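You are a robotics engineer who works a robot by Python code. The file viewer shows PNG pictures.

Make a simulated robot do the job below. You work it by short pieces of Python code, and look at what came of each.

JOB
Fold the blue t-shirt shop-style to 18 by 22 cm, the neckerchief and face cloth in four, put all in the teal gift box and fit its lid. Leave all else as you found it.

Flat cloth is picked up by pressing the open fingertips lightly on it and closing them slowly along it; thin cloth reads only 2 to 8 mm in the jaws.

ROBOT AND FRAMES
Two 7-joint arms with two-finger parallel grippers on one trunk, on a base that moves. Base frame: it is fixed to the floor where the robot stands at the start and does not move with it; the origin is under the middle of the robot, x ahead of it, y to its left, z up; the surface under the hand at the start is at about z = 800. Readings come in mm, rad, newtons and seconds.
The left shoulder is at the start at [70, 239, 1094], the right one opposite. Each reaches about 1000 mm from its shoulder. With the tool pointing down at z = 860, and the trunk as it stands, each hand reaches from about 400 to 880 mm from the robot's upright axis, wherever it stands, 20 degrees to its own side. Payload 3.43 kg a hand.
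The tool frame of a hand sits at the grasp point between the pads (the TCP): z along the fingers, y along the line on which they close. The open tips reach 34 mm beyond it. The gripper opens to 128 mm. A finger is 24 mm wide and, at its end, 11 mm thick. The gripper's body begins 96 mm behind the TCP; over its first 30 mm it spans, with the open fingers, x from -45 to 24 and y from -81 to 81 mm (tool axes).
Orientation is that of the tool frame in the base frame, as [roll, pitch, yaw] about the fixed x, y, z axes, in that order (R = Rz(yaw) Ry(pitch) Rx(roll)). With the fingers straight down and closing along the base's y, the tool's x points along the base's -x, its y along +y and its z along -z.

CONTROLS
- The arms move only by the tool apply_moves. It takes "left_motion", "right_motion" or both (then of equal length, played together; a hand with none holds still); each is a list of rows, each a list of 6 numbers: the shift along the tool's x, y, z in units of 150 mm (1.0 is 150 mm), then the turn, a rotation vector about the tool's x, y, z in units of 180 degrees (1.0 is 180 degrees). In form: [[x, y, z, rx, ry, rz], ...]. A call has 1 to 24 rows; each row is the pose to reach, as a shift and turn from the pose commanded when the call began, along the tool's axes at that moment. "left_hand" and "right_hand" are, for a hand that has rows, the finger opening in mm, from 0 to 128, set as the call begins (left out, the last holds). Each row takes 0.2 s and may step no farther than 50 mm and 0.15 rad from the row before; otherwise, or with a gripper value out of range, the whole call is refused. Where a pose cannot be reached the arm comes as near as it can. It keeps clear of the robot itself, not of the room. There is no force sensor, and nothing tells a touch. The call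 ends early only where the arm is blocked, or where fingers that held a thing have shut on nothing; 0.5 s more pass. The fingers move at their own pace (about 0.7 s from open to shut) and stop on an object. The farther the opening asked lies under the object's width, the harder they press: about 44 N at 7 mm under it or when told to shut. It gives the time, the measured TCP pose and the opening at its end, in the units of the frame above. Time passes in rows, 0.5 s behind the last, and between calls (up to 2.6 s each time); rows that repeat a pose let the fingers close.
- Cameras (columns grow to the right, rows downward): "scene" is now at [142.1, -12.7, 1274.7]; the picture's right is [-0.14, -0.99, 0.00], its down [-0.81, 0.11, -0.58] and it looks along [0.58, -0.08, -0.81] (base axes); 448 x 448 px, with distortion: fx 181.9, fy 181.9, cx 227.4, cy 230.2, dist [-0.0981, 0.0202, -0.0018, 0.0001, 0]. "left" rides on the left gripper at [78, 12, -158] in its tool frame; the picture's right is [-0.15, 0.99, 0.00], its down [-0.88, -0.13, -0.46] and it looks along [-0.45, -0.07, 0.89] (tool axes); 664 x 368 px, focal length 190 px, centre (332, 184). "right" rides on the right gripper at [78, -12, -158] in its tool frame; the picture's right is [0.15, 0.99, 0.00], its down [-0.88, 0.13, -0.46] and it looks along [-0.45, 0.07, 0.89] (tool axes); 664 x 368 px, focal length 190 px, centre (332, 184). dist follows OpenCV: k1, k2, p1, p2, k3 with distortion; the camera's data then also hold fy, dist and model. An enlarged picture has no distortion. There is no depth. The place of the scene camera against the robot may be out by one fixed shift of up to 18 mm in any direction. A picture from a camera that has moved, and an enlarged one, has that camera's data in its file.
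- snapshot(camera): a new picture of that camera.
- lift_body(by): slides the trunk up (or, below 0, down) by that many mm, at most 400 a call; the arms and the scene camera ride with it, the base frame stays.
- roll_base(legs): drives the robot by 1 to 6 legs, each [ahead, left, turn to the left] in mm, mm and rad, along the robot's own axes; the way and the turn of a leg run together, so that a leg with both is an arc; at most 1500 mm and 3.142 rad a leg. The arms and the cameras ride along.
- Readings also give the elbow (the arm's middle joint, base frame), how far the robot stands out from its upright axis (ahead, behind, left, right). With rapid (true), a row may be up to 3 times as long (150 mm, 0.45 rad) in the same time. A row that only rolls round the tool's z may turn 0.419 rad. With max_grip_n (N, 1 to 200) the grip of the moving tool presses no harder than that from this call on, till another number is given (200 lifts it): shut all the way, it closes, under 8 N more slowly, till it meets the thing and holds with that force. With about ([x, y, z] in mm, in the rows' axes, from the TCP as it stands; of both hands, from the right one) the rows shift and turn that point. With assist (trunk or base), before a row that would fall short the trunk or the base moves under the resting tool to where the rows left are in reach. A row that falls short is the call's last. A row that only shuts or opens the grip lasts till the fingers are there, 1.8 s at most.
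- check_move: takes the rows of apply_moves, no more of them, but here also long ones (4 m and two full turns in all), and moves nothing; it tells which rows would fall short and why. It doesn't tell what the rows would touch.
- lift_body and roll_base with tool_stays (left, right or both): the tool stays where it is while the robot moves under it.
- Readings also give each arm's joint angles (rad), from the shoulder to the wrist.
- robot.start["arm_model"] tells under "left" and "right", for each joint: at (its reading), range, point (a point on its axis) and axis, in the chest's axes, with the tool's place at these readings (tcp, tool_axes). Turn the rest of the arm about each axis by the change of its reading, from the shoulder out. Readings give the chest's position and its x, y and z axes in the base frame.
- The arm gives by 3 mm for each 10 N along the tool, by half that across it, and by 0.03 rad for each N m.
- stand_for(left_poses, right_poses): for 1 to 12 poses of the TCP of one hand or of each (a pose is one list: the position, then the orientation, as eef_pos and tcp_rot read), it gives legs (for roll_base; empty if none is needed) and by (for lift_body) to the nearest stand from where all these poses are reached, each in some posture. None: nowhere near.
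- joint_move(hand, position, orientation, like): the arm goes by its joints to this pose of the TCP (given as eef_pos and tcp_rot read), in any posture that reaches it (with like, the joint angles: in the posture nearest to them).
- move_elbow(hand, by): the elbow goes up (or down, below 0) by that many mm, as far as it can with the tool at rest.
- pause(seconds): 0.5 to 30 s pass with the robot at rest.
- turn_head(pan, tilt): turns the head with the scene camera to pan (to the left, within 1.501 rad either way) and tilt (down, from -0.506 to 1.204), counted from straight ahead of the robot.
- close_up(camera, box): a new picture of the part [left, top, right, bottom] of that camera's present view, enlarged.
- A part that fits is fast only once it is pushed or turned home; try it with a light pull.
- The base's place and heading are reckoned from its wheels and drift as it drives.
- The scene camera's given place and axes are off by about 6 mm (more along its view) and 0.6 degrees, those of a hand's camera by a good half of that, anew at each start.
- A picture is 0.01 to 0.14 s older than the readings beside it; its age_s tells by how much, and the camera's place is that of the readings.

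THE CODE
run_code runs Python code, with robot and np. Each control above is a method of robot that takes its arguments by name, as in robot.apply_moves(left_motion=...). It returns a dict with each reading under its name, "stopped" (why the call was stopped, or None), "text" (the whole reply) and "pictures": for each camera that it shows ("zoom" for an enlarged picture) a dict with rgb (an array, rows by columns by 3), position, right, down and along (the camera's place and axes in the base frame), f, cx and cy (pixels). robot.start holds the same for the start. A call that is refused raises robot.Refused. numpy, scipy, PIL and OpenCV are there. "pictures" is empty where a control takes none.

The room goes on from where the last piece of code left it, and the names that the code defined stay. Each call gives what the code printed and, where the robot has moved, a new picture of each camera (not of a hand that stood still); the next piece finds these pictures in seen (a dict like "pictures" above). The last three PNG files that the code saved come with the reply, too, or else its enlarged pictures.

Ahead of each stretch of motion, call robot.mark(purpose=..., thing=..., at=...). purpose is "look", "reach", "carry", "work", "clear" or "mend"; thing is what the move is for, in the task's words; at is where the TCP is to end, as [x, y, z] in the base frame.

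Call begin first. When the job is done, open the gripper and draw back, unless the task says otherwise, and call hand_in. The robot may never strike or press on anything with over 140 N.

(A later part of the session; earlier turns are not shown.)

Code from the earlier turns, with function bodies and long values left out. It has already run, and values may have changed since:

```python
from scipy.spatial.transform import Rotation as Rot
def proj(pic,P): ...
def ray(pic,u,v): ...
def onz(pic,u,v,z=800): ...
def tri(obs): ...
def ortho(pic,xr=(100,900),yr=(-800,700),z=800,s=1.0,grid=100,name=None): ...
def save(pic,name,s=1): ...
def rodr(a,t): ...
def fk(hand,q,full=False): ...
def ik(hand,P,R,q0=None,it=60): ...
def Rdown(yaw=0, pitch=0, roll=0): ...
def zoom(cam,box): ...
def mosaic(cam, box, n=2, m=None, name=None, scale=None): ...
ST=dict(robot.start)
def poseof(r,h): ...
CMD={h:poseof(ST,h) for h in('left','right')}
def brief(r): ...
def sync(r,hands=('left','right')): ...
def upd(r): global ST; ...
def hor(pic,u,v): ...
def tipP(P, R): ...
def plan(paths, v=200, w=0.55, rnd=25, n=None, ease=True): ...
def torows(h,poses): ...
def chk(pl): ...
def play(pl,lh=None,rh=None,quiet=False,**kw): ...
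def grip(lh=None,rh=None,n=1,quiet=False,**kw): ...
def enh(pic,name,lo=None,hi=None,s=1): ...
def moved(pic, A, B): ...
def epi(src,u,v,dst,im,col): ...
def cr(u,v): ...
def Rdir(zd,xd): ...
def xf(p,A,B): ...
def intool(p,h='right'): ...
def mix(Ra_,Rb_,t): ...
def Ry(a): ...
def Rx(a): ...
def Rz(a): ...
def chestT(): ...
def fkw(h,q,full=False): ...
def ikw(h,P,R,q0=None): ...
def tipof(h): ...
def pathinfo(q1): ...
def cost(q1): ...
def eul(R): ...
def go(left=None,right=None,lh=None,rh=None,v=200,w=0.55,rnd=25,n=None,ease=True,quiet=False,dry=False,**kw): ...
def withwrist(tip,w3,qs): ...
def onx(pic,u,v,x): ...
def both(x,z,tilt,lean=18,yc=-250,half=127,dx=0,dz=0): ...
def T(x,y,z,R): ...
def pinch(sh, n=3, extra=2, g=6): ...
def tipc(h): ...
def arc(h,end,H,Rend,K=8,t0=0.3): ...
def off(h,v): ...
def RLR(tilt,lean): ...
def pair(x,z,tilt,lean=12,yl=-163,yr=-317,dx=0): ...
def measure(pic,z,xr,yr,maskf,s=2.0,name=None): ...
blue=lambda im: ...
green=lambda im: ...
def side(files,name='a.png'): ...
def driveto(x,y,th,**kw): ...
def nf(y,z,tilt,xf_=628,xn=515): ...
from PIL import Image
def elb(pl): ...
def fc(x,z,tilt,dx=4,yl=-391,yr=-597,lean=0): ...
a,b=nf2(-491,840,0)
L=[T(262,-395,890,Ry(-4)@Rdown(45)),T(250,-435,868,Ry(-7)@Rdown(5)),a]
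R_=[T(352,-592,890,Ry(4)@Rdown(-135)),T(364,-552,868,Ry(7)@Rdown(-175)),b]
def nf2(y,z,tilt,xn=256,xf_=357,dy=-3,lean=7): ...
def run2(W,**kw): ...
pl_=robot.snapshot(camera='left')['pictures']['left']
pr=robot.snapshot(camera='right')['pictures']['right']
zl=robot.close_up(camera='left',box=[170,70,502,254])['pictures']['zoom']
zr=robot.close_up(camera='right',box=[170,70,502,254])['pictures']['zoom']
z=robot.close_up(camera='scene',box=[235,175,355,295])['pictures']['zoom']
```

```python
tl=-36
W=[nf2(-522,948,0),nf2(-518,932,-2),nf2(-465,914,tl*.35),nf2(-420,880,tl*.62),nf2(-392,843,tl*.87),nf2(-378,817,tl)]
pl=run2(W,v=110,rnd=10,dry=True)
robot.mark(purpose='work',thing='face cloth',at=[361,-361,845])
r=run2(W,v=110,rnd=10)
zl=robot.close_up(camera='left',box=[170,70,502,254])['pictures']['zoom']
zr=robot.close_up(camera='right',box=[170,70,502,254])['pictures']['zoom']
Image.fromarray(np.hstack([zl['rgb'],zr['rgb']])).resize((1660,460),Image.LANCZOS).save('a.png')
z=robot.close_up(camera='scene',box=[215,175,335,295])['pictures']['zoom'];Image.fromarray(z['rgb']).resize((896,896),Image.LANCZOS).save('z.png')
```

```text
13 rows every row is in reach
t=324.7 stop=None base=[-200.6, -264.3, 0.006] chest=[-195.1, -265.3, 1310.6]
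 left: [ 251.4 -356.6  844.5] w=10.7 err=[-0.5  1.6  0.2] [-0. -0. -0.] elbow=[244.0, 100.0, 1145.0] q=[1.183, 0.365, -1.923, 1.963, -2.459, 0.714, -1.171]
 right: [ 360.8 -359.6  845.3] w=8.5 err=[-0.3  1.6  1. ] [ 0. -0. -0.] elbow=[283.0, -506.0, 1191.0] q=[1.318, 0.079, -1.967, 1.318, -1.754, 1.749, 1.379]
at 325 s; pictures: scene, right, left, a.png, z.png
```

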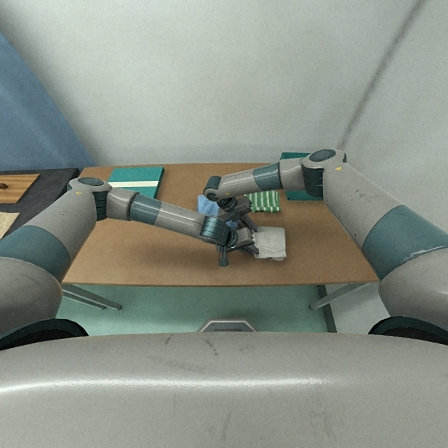

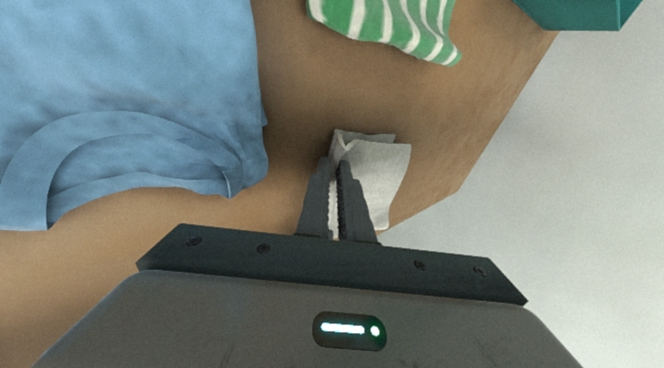

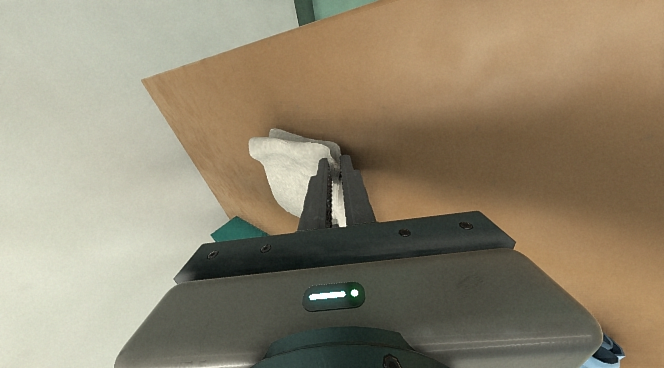

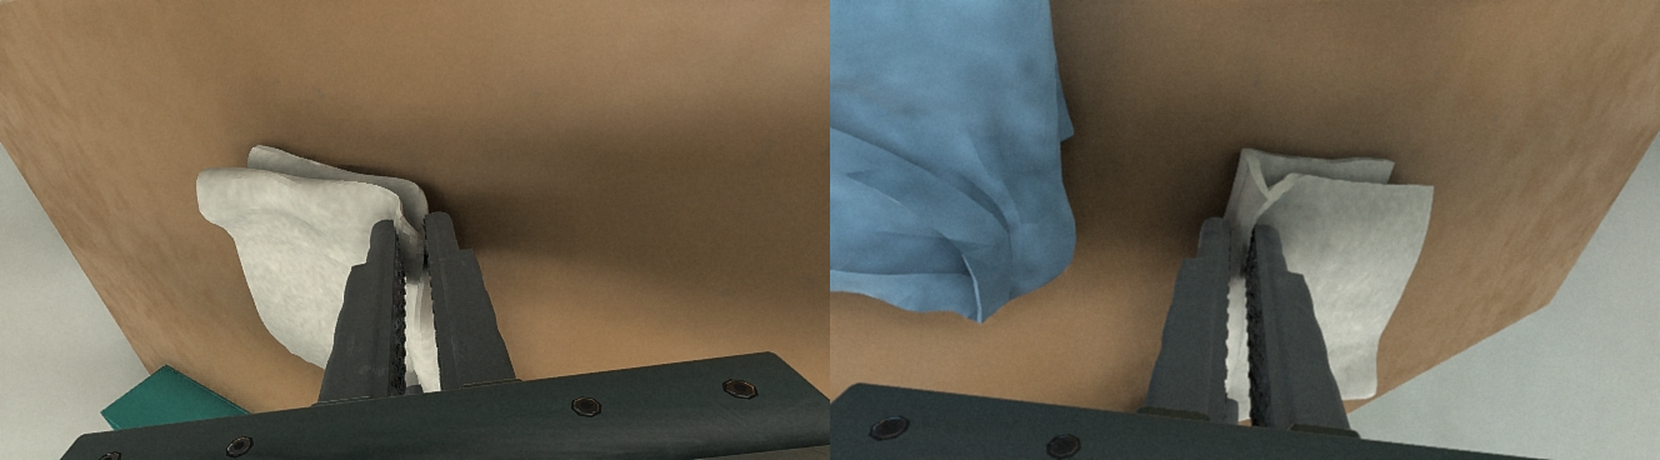

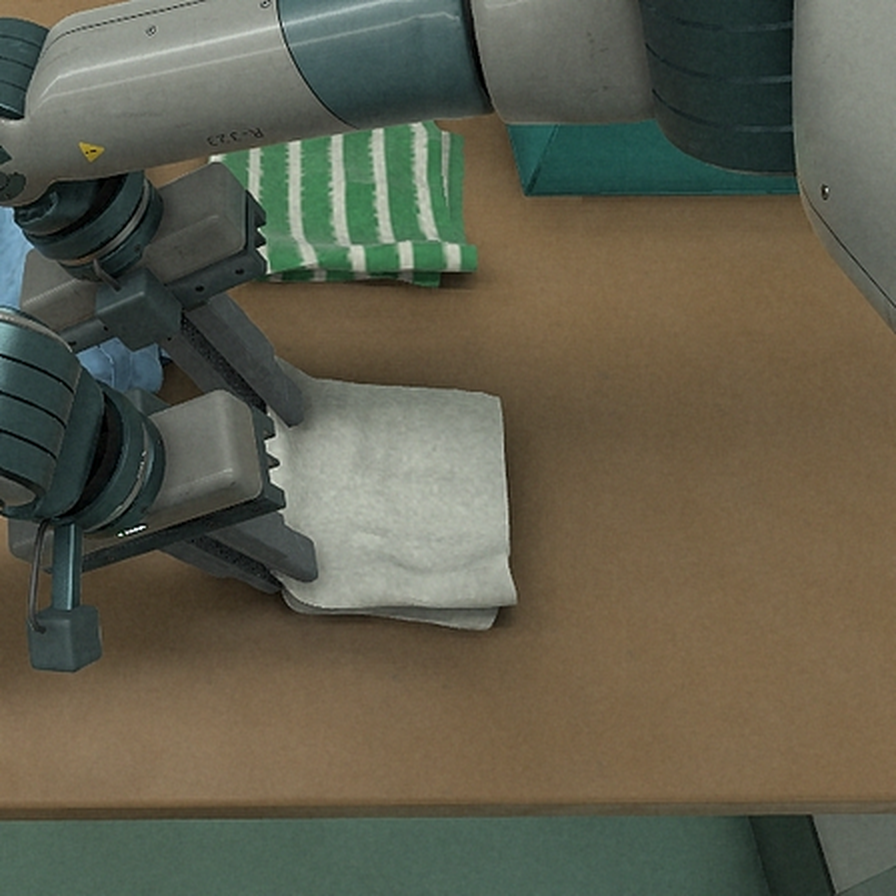

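```python
robot.mark(purpose='clear',thing='face cloth',at=[365,-330,890])
r=run2([nf2(-376,821,tl)],lh=30,rh=30,n=2,quiet=True)
def sh2(x,z,tilt=0,yc=-215,half=70,lean=5,dx=0,yaw=0):
    A=Rz(yaw);Rl=A@Ry(tilt)@Rx(-lean)@Rdown(90);Rr_=A@Ry(tilt)@Rx(lean)@Rdown(90)
    c=np.array([x,yc,z]);d=A@np.array([-dx/2,half,0])
    return T(*(c+d),Rl),T(*(c-d),Rr_)
w1=nf2(-348,860,-32)
w2=(T(275,-250,895,Rx(-18)@Ry(-4)@Rdown(15)),T(390,-338,895,Rx(-14)@Ry(4)@Rdown(168)))
w3=(T(335,-160,900,Rx(-10)@Rdown(52)),T(425,-320,900,Rx(0)@Rdown(128)))
w4=sh2(425,890)
pl=run2([w1,w2,w3,w4],dry=True)
r=run2([w1],v=130,quiet=True,ease=False)
robot.mark(purpose='reach',thing='blue t-shirt',at=[425,-288,924])
r=run2([w2,w3,w4],lh=90,rh=90)
z=robot.close_up(camera='scene',box=[185,170,305,290])['pictures']['zoom'];Image.fromarray(z['rgb']).resize((896,896),Image.LANCZOS).save('z.png')
```

```text
19 rows every row is in reach
t=331.4 stop=None base=[-200.6, -264.3, 0.006] chest=[-194.2, -265.3, 1309.9]
 left: [ 423.9 -141.6  923.9] w=90.3 err=[-1.1  0.4  0. ] [-0.01  0.   -0.  ] elbow=[257.0, 154.0, 1276.0] q=[1.508, 0.499, -1.88, 1.621, -1.607, 1.152, -0.449]
 right: [ 424.8 -287.8  924.4] w=90.3 err=[-0.2  0.2  0.5] [-0.  0.  0.] elbow=[273.0, -610.0, 1203.0] q=[1.309, 0.328, -1.571, 1.525, -1.789, 1.396, 2.78]
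at 331 s; pictures: scene, right, left, z.png
```

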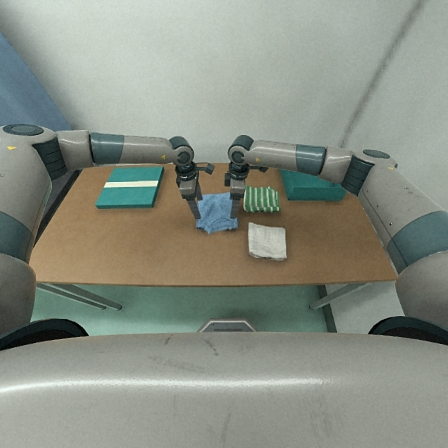

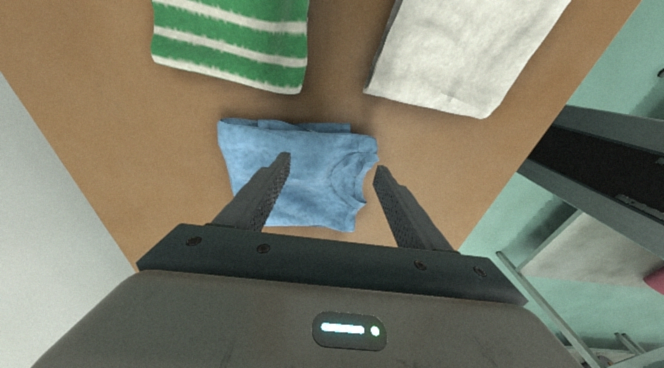

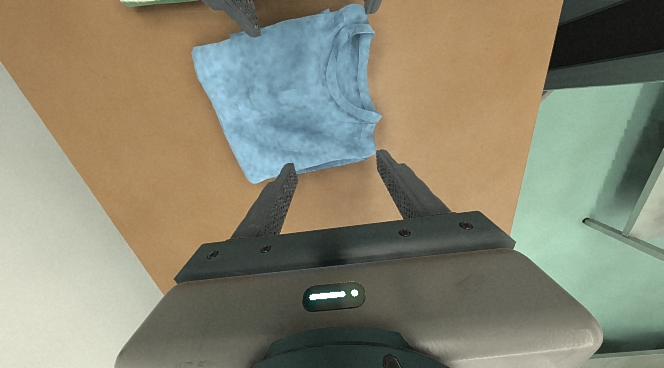

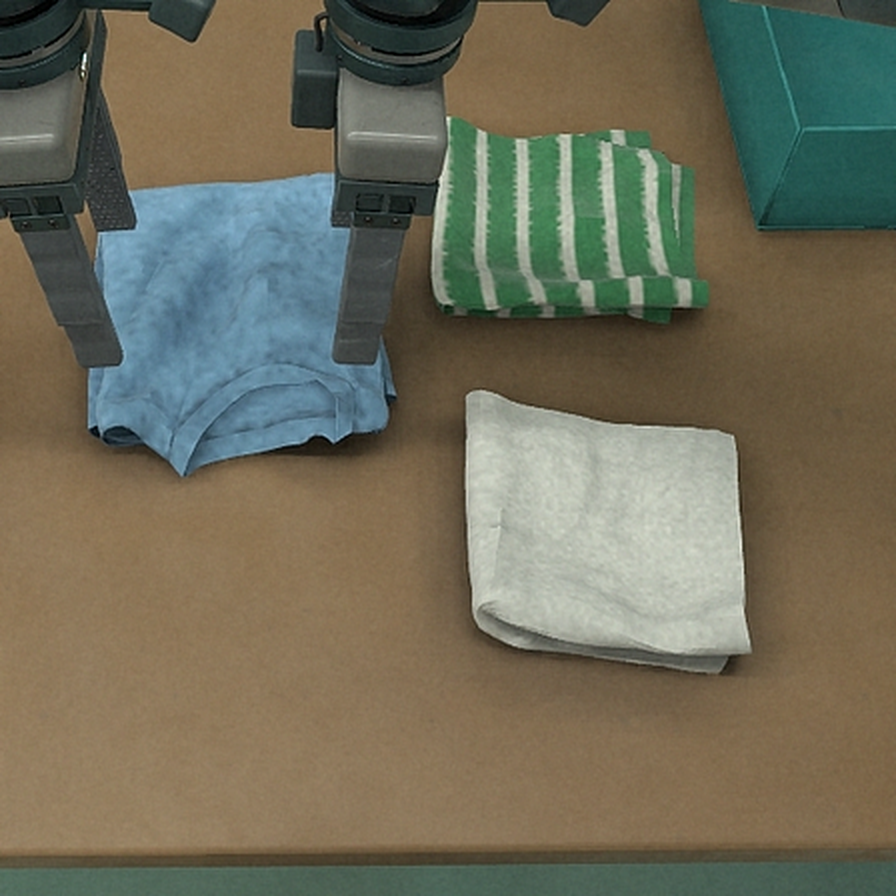

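```python
zl=robot.close_up(camera='left',box=[120,0,452,184])['pictures']['zoom']
zr=robot.close_up(camera='right',box=[170,90,436,237])['pictures']['zoom']
Image.fromarray(zl['rgb']).resize((1328,736),Image.LANCZOS).save('a.png')
Image.fromarray(zr['rgb']).resize((1328,736),Image.LANCZOS).save('b.png')
pl_=robot.snapshot(camera='left')['pictures']['left'];pr=robot.snapshot(camera='right')['pictures']['right']
ortho(zl,(330,630),(-350,-80),815,2.2,50,'c.png');ortho(zr,(330,630),(-350,-80),808,2.2,50,'d.png');side(['c.png','d.png'],'o.png')
import os
Image.open('a.png').save('a.png');Image.open('b.png').save('b.png');Image.open('o.png').save('o.png')
```

```text
at 331 s; pictures: a.png, b.png, o.png
```

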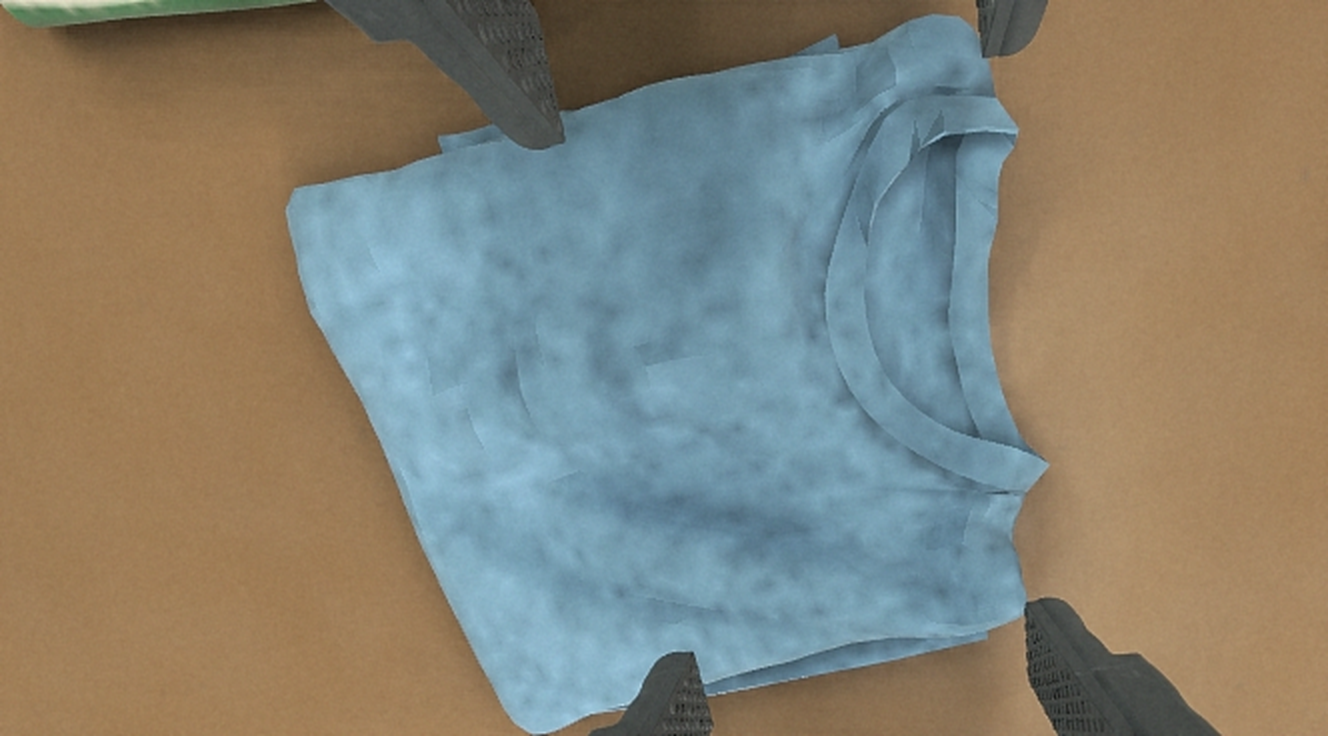

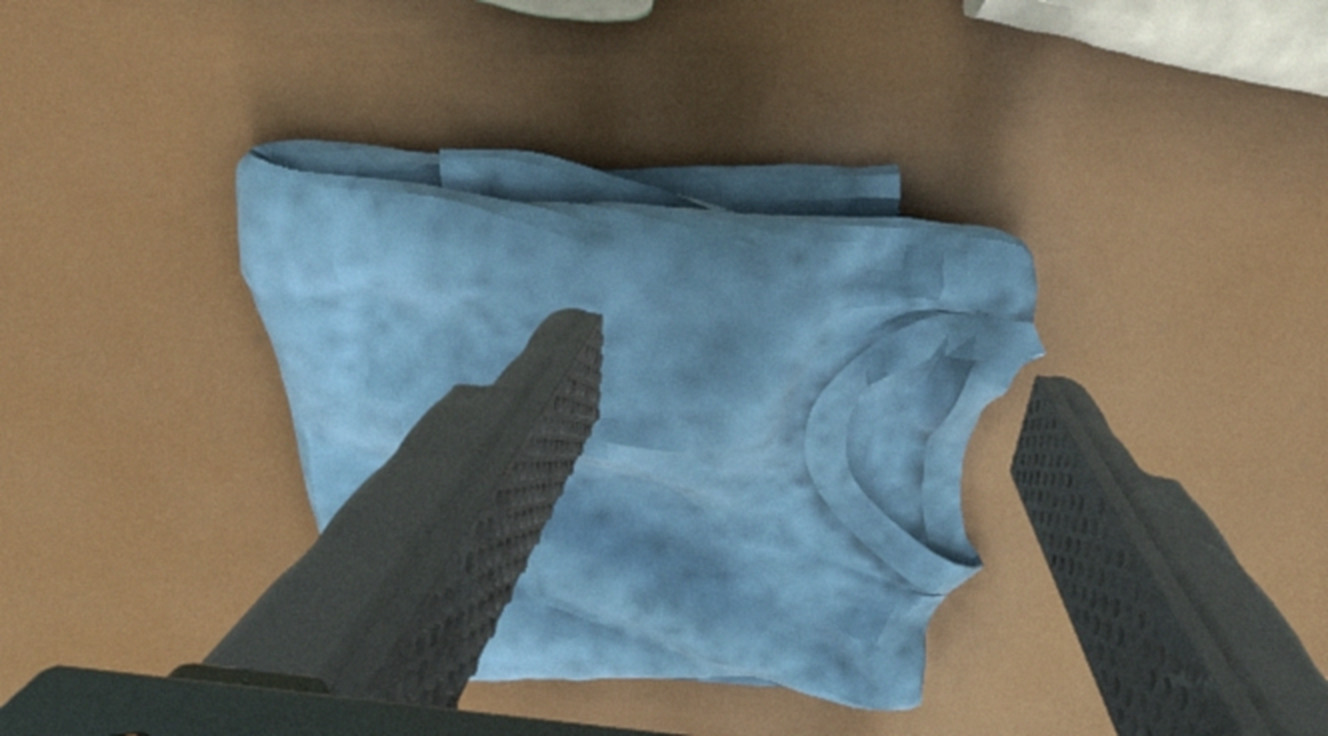

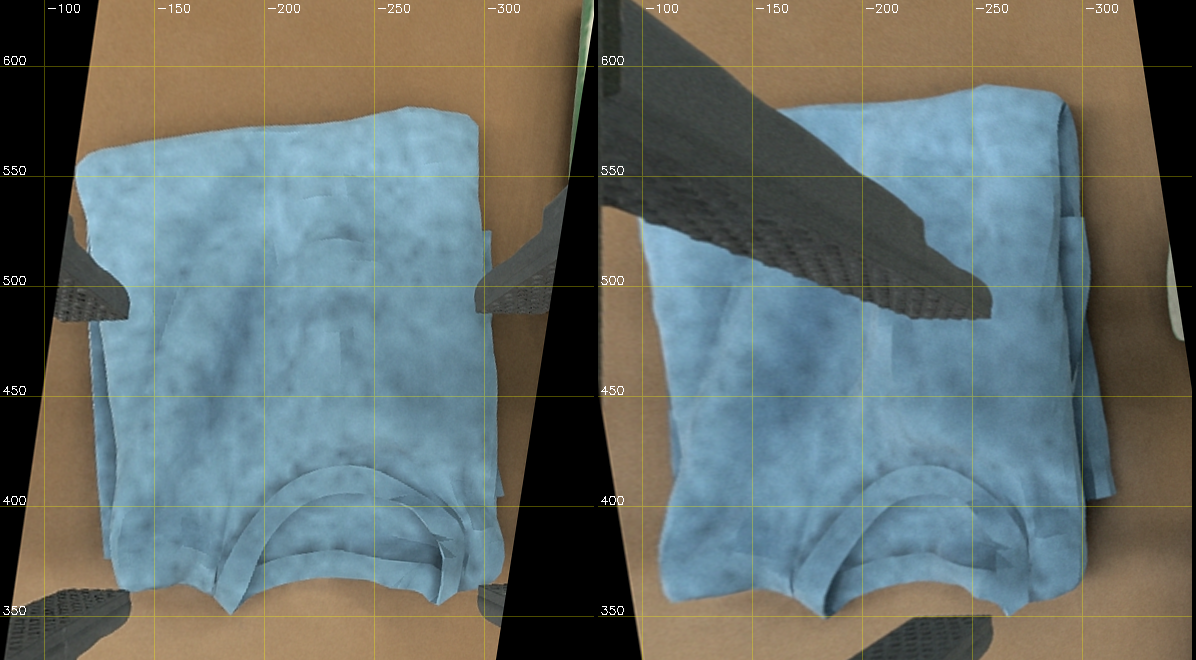

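```python
SH=dict(yc=-206,half=64.5,lean=5,yaw=6)
robot.mark(purpose='reach',thing='blue t-shirt',at=[526,-273,843])
r=run2([sh2(505,862,1,**SH),sh2(518,845,1.5,**SH)],lh=76,rh=76,v=160,rnd=10,quiet=True)
r=run2([sh2(518,809,1.5,**SH)],v=45)
def errs():
    for h in('left','right'):
        P,R=poseof(ST,h);print(h,'tip',tipof(h).round(1),'cmd',tipc(h).round(1),'rot err',Rot.from_matrix(R@CMD[h][1].T).as_rotvec().round(4),'w',ST[h+'_gripper_width'])
errs()
def hz(bl=[170,70,502,254],br=[170,70,502,254],name='a.png'):
    global zl,zr
    zl=robot.close_up(camera='left',box=bl)['pictures']['zoom']
    zr=robot.close_up(camera='right',box=br)['pictures']['zoom']
    Image.fromarray(np.hstack([zl['rgb'],zr['rgb']])).resize((1660,460),Image.LANCZOS).save(name)
hz()
```

```text
t=334.8 stop=None base=[-200.6, -264.3, 0.006] chest=[-194.6, -265.2, 1310.9]
 left: [ 511.7 -138.8  844.8] w=75.1 err=[-0.1  0.   1.9] [-0.01 -0.    0.  ] elbow=[272.0, 84.0, 1216.0] q=[1.361, 0.326, -1.855, 1.105, -1.515, 1.108, -0.693]
 right: [ 526.5 -272.9  845.3] w=75.1 err=[0.6 0.1 2.4] [-0. -0. -0.] elbow=[276.0, -500.0, 1170.0] q=[1.236, 0.07, -1.56, 0.82, -1.728, 1.299, 2.232]
left tip [ 511.2 -142.1  811. ] cmd [ 511.3 -141.9  809. ] rot err [-0.01 -0.    0.  ] w 75.1
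right tip [ 525.4 -270.1  811.4] cmd [ 524.7 -270.1  809. ] rot err [-0. -0. -0.] w 75.1
at 335 s; pictures: scene, right, left, a.png
```

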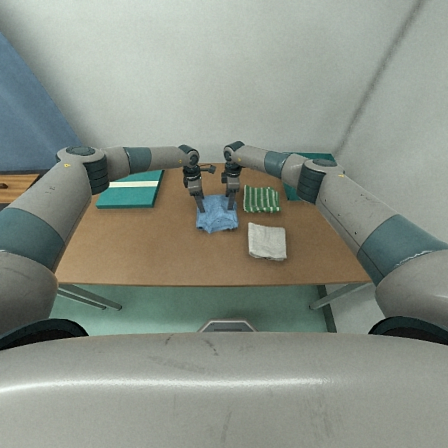

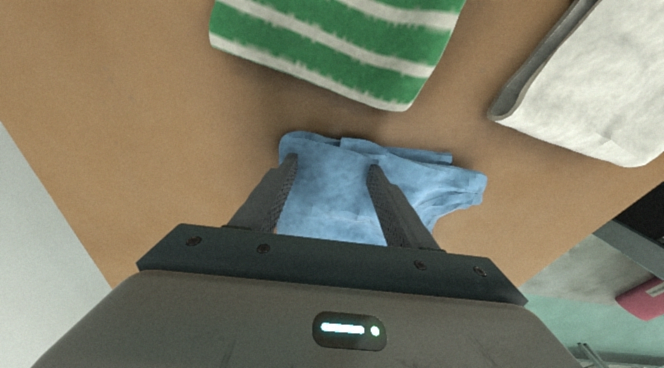

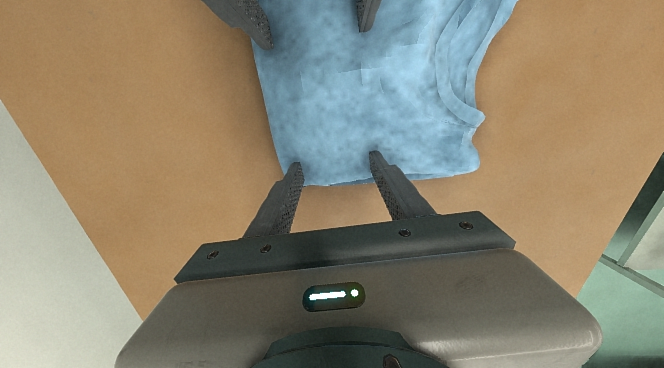

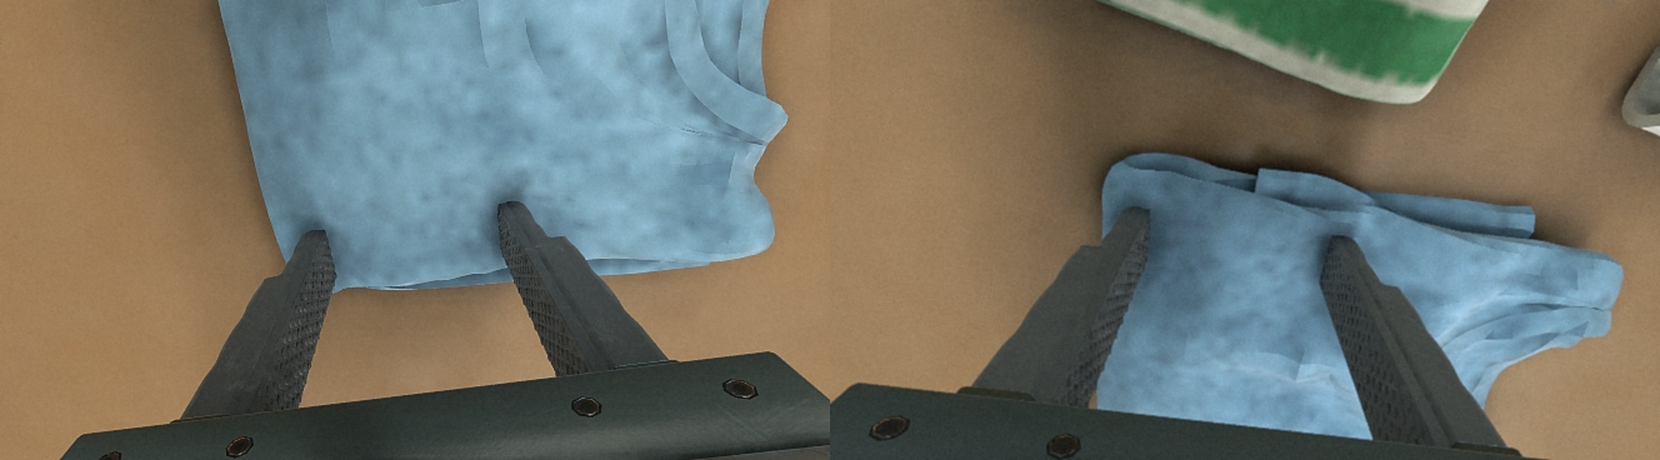

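```python
robot.mark(purpose='work',thing='blue t-shirt',at=[526,-273,843])
r=pinch({'left':[0,0,0],'right':[0,0,0]},n=2,extra=0,g=7.5)
errs();hz()
z=robot.close_up(camera='scene',box=[175,165,265,255])['pictures']['zoom'];Image.fromarray(z['rgb']).resize((896,896),Image.LANCZOS).save('z.png')
```

```text
t=339.8 stop=None base=[-200.6, -264.3, 0.006] chest=[-195.3, -265.3, 1310.8]
 left: [ 511.7 -139.1  844.9] w=18.9 err=[-0.1 -0.3  2. ] [-0.01 -0.    0.  ] elbow=[272.0, 83.0, 1215.0] q=[1.36, 0.326, -1.854, 1.1, -1.515, 1.11, -0.693]
 right: [ 526.8 -273.   846.1] w=24.1 err=[0.9 0.  3.2] [-0.  0. -0.] elbow=[276.0, -499.0, 1170.0] q=[1.236, 0.068, -1.559, 0.813, -1.726, 1.3, 2.225]
left tip [ 511.2 -142.4  811.1] cmd [ 511.3 -141.9  809. ] rot err [-0.01 -0.    0.  ] w 18.9
right tip [ 525.6 -270.2  812.2] cmd [ 524.7 -270.1  809. ] rot err [-0.  0. -0.] w 24.1
at 341 s; pictures: scene, right, left, a.png, z.png
```

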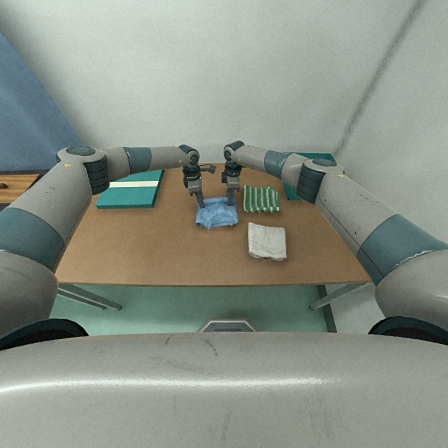

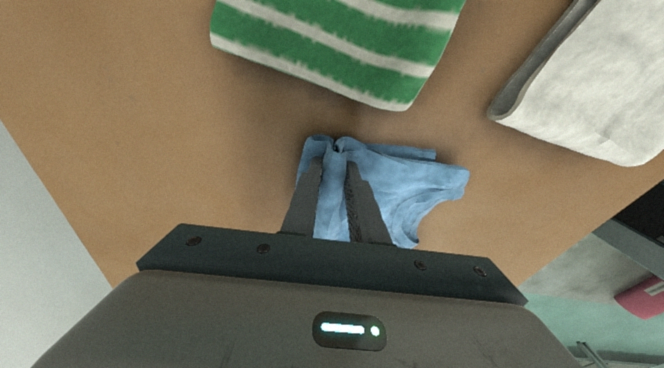

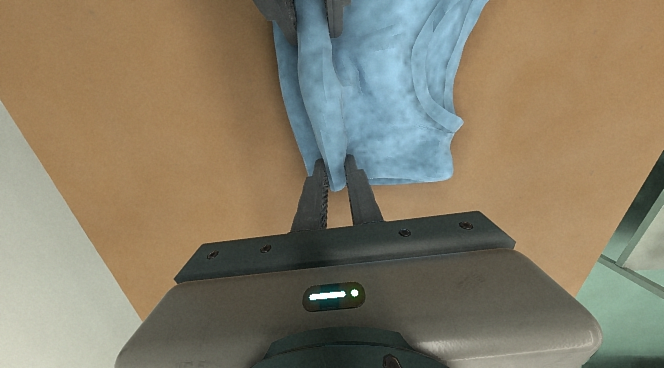

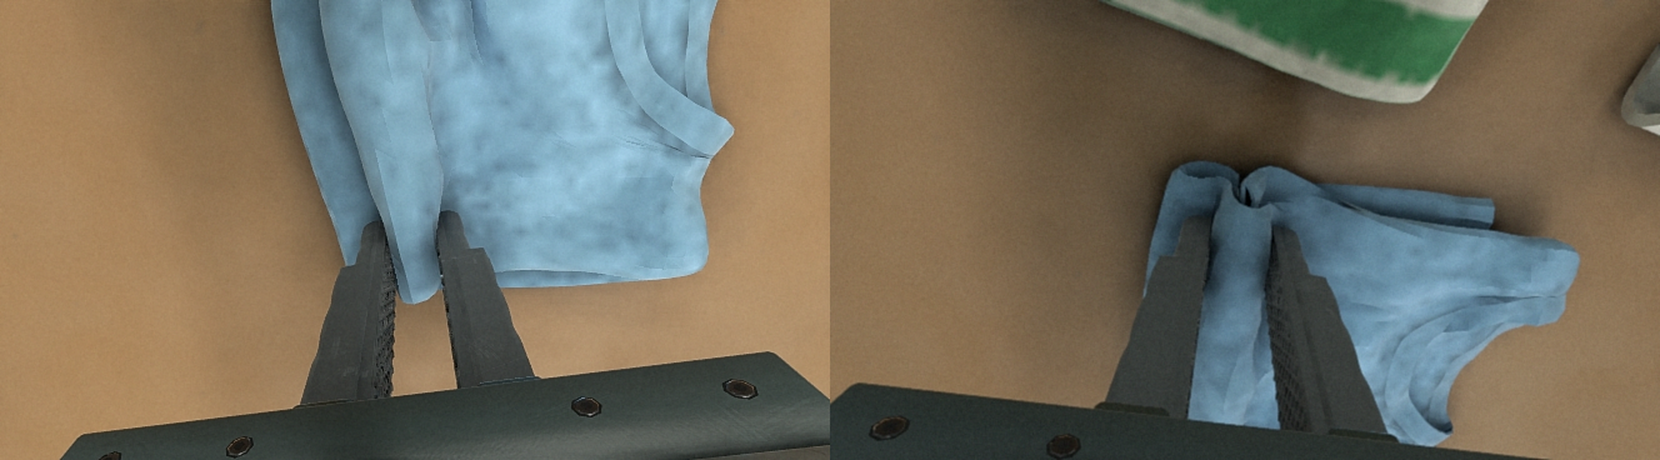

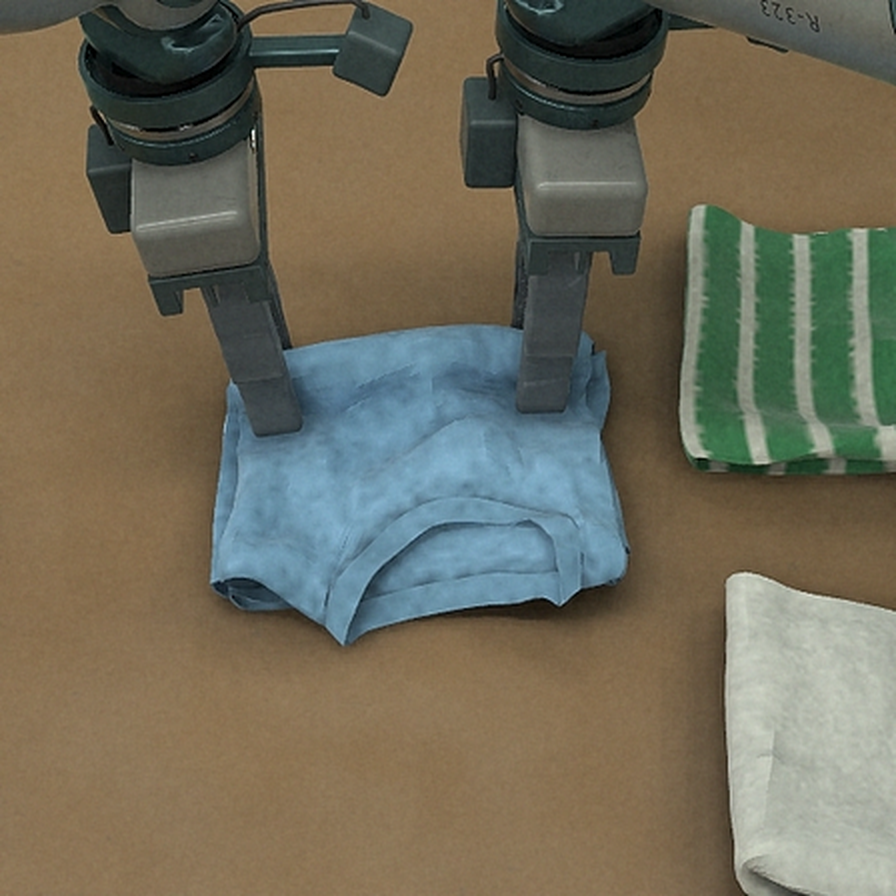

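```python
robot.mark(purpose='carry',thing='blue t-shirt',at=[505,-290,1010])
r=run2([sh2(518,813,1.5,**SH)],lh=0,rh=0,n=2,max_grip_n=25)
S2={**SH,'yc':-225,'yaw':8}
r=run2([sh2(517,835,1.5,**SH),sh2(497,975,2,**S2)],v=110,rnd=12)
hz()
z=robot.close_up(camera='scene',box=[175,145,285,255])['pictures']['zoom'];Image.fromarray(z['rgb']).resize((896,896),Image.LANCZOS).save('z.png')
```

```text
t=342.1 stop=None base=[-200.6, -264.3, 0.006] chest=[-194.6, -265.3, 1310.8]
 left: [ 511.6 -139.   847.4] w=12.6 err=[-0.2 -0.2  0.5] [-0.01  0.   -0.  ] elbow=[272.0, 84.0, 1217.0] q=[1.363, 0.326, -1.852, 1.105, -1.513, 1.117, -0.696]
 right: [ 526.4 -272.9  848.9] w=13.7 err=[0.5 0.1 2. ] [-0.  0. -0.] elbow=[277.0, -502.0, 1172.0] q=[1.239, 0.073, -1.559, 0.829, -1.724, 1.304, 2.234]
t=344.7 stop=None base=[-200.6, -264.3, 0.006] chest=[-193.9, -265.4, 1310.3]
 left: [ 488.3 -157.8 1008.5] w=12.6 err=[-0.5  0.2 -0.3] [-0.01 -0.    0.  ] elbow=[273.0, 117.0, 1317.0] q=[1.606, 0.408, -1.81, 1.391, -1.426, 1.286, -0.48]
 right: [ 507.  -291.7 1009.4] w=13.3 err=[-0.6 -0.1  0.6] [-0.  0. -0.] elbow=[292.0, -568.0, 1256.0] q=[1.435, 0.229, -1.494, 1.187, -1.63, 1.522, 2.391]
at 345 s; pictures: scene, right, left, a.png, z.png
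```

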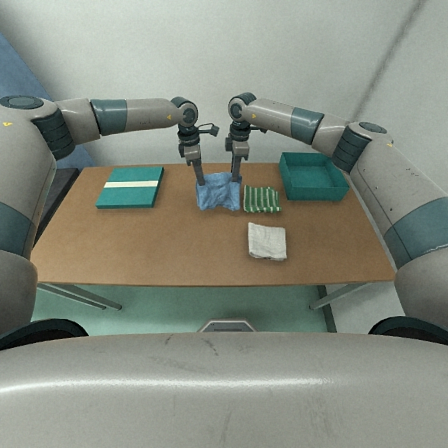

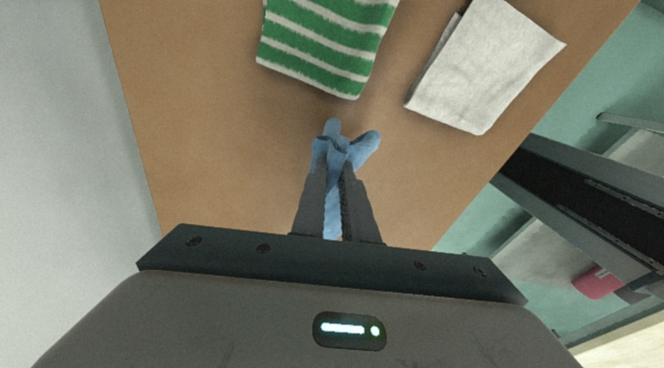

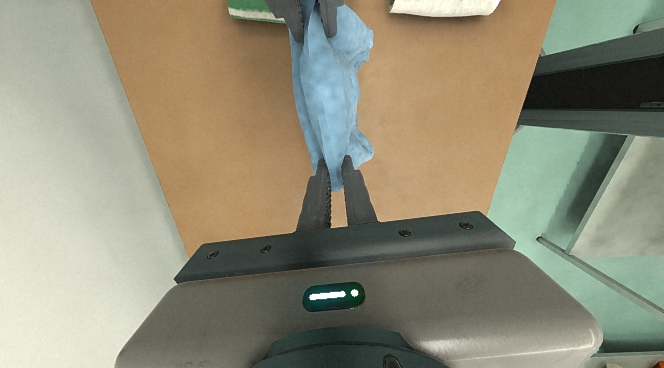

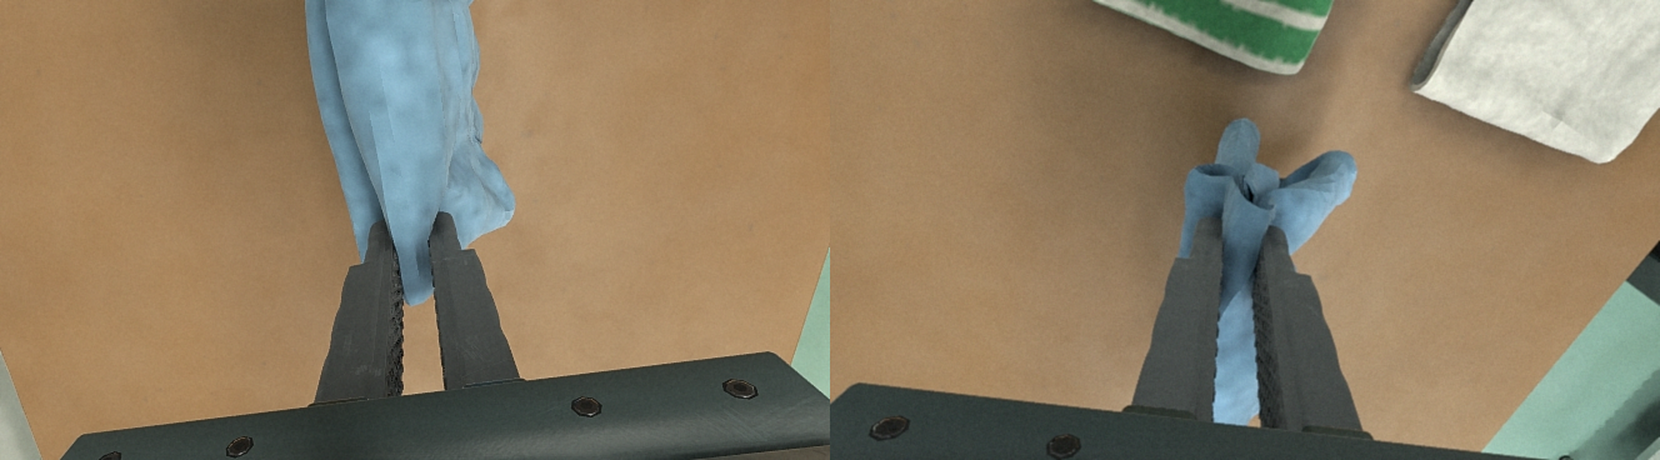

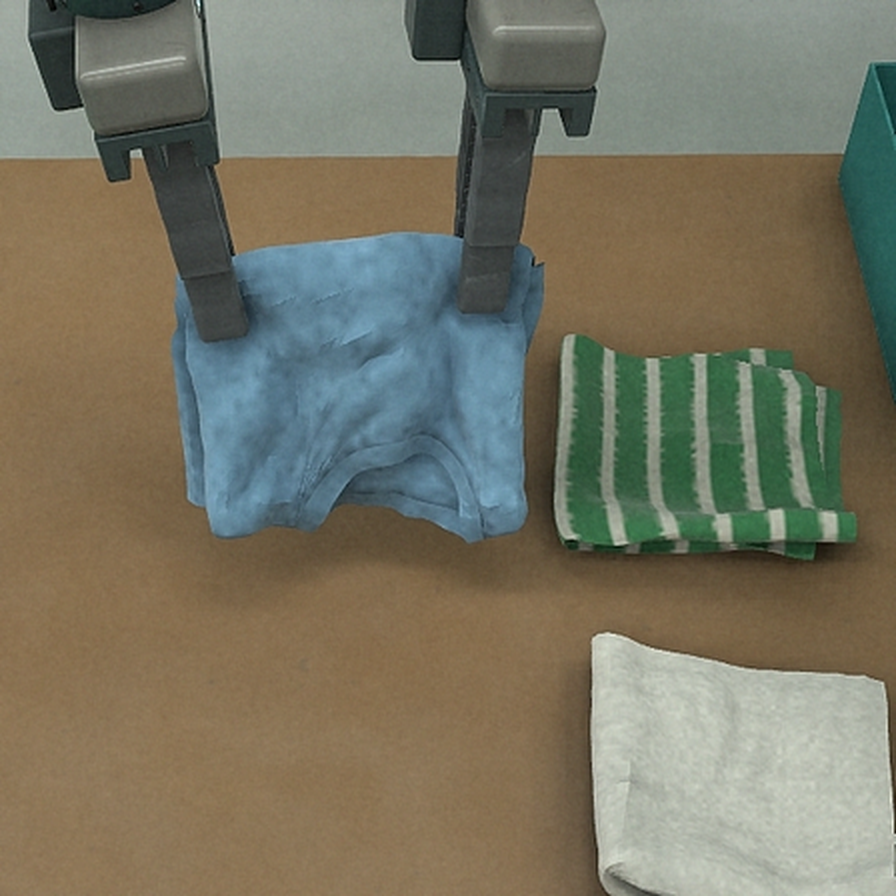

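```python
hz([498,30,664,170],[498,120,664,290],'a.png')
zs=robot.close_up(camera='scene',box=[265,135,365,235])['pictures']['zoom'];Image.fromarray(zs['rgb']).resize((896,896),Image.LANCZOS).save('z.png')
print(zl['rgb'].shape,zr['rgb'].shape)
```

```text
(368, 664, 3) (368, 664, 3)
at 346 s; pictures: a.png, z.png
```

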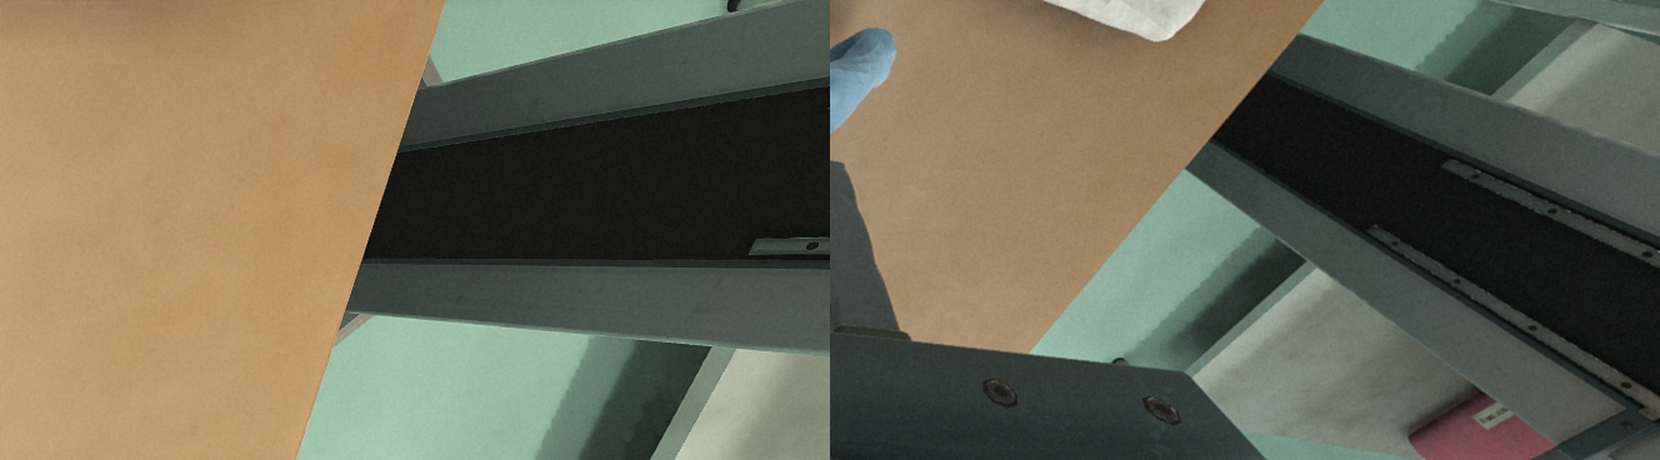

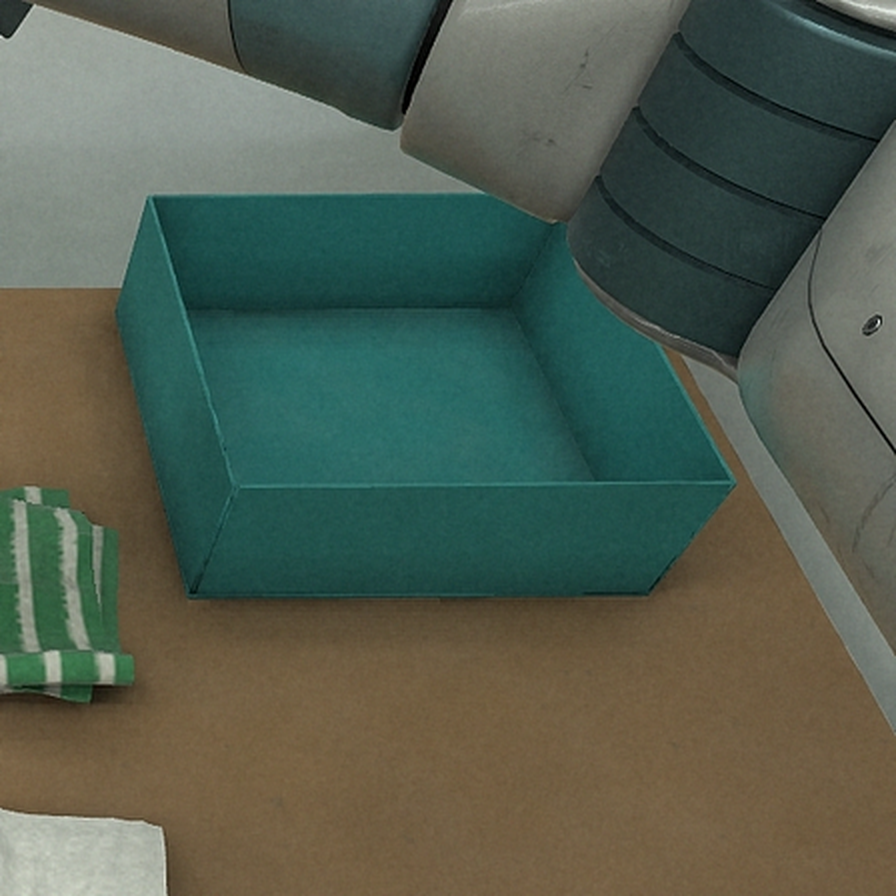

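```python
for u,v,z in[(188,599,800),(650,596,800),(116,314,800),(234,486,892),(736,484,892),(149,195,892)]:
    print(z,onz(zs,u/2,v/2,z).round(1))
print('rail bolt',tri([(zl,812/1.25,245/1.25),(zr,(1395-830)/1.25,243/1.25)]))
S3={**SH,'yc':-404,'yaw':19}
pl=run2([sh2(500,1020,4,**{**SH,'yc':-270,'yaw':11}),sh2(500,1052,8,**S3)],dry=True)
```

```text
800 [ 555.9 -567.3  800. ]
800 [ 559.9 -854.3  800. ]
800 [ 827.  -563.1  800. ]
892 [ 558.5 -567.7  892. ]
892 [ 561.6 -853.2  892. ]
892 [ 830.2 -563.3  892. ]
rail bolt (array([-232.52, -226.24,  741.67]), [3.1, 3.1])
7 rows every row is in reach
at 346 s; pictures: scene
```

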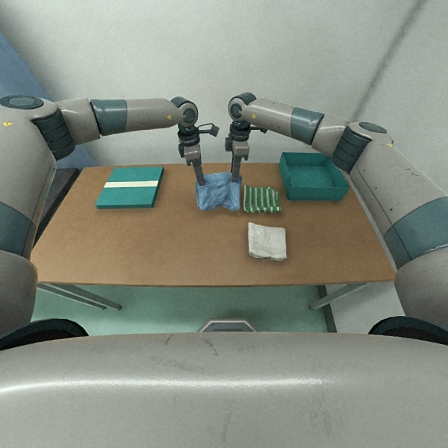

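```python
robot.mark(purpose='carry',thing='blue t-shirt',at=[645,-760,1085])
r=run2([sh2(500,1020,4,**{**SH,'yc':-270,'yaw':11}),sh2(500,1052,8,**S3)],v=170)
r=driveto(10,-350,np.radians(-17))
print(tipof('left'),tipof('right'),ST['stands out'])
pl_=robot.snapshot(camera='left')['pictures']['left'];pr=robot.snapshot(camera='right')['pictures']['right'];s=robot.snapshot(camera='scene')['pictures']['scene']
Image.fromarray(pl_['rgb']).resize((1328,736),Image.LANCZOS).save('a.png');Image.fromarray(pr['rgb']).resize((1328,736),Image.LANCZOS).save('b.png')
```

```text
t=348.7 stop=None base=[-200.6, -264.3, 0.006] chest=[-193.7, -267.1, 1310.3]
 left: [ 481.6 -339.  1085.8] w=12.6 err=[-0.9 -0.3  0.3] [-0.   -0.01 -0.  ] elbow=[296.0, -36.0, 1345.0] q=[1.662, 0.047, -1.714, 1.093, -1.276, 1.424, -0.225]
 right: [ 525.8 -466.2 1087. ] w=13.3 err=[-0.6  0.1  1.5] [-0. -0. -0.] elbow=[272.0, -657.0, 1302.0] q=[1.541, 0.442, -1.464, 1.112, -1.513, 1.74, 1.936]
t=351.0 stop=None base=[11.3, -356.2, -0.304] chest=[14.4, -355.5, 1310.4]
 left: [ 636.  -629.5 1087.3] w=12.6 err=[0. 0. 0.] [0. 0. 0.] elbow=[553.0, -286.0, 1346.0] q=[1.663, 0.045, -1.716, 1.091, -1.274, 1.428, -0.223]
 right: [ 638.5 -763.9 1088.5] w=13.3 err=[0. 0. 0.] [0. 0. 0.] elbow=[340.0, -871.0, 1302.0] q=[1.541, 0.443, -1.464, 1.117, -1.513, 1.74, 1.934]
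[ 631.47 -632.71 1053.76] [ 633.87 -761.19 1054.93] [820.0, 300.0, 310.0, 470.0]
at 351 s; pictures: scene, right, left, a.png, b.png
```

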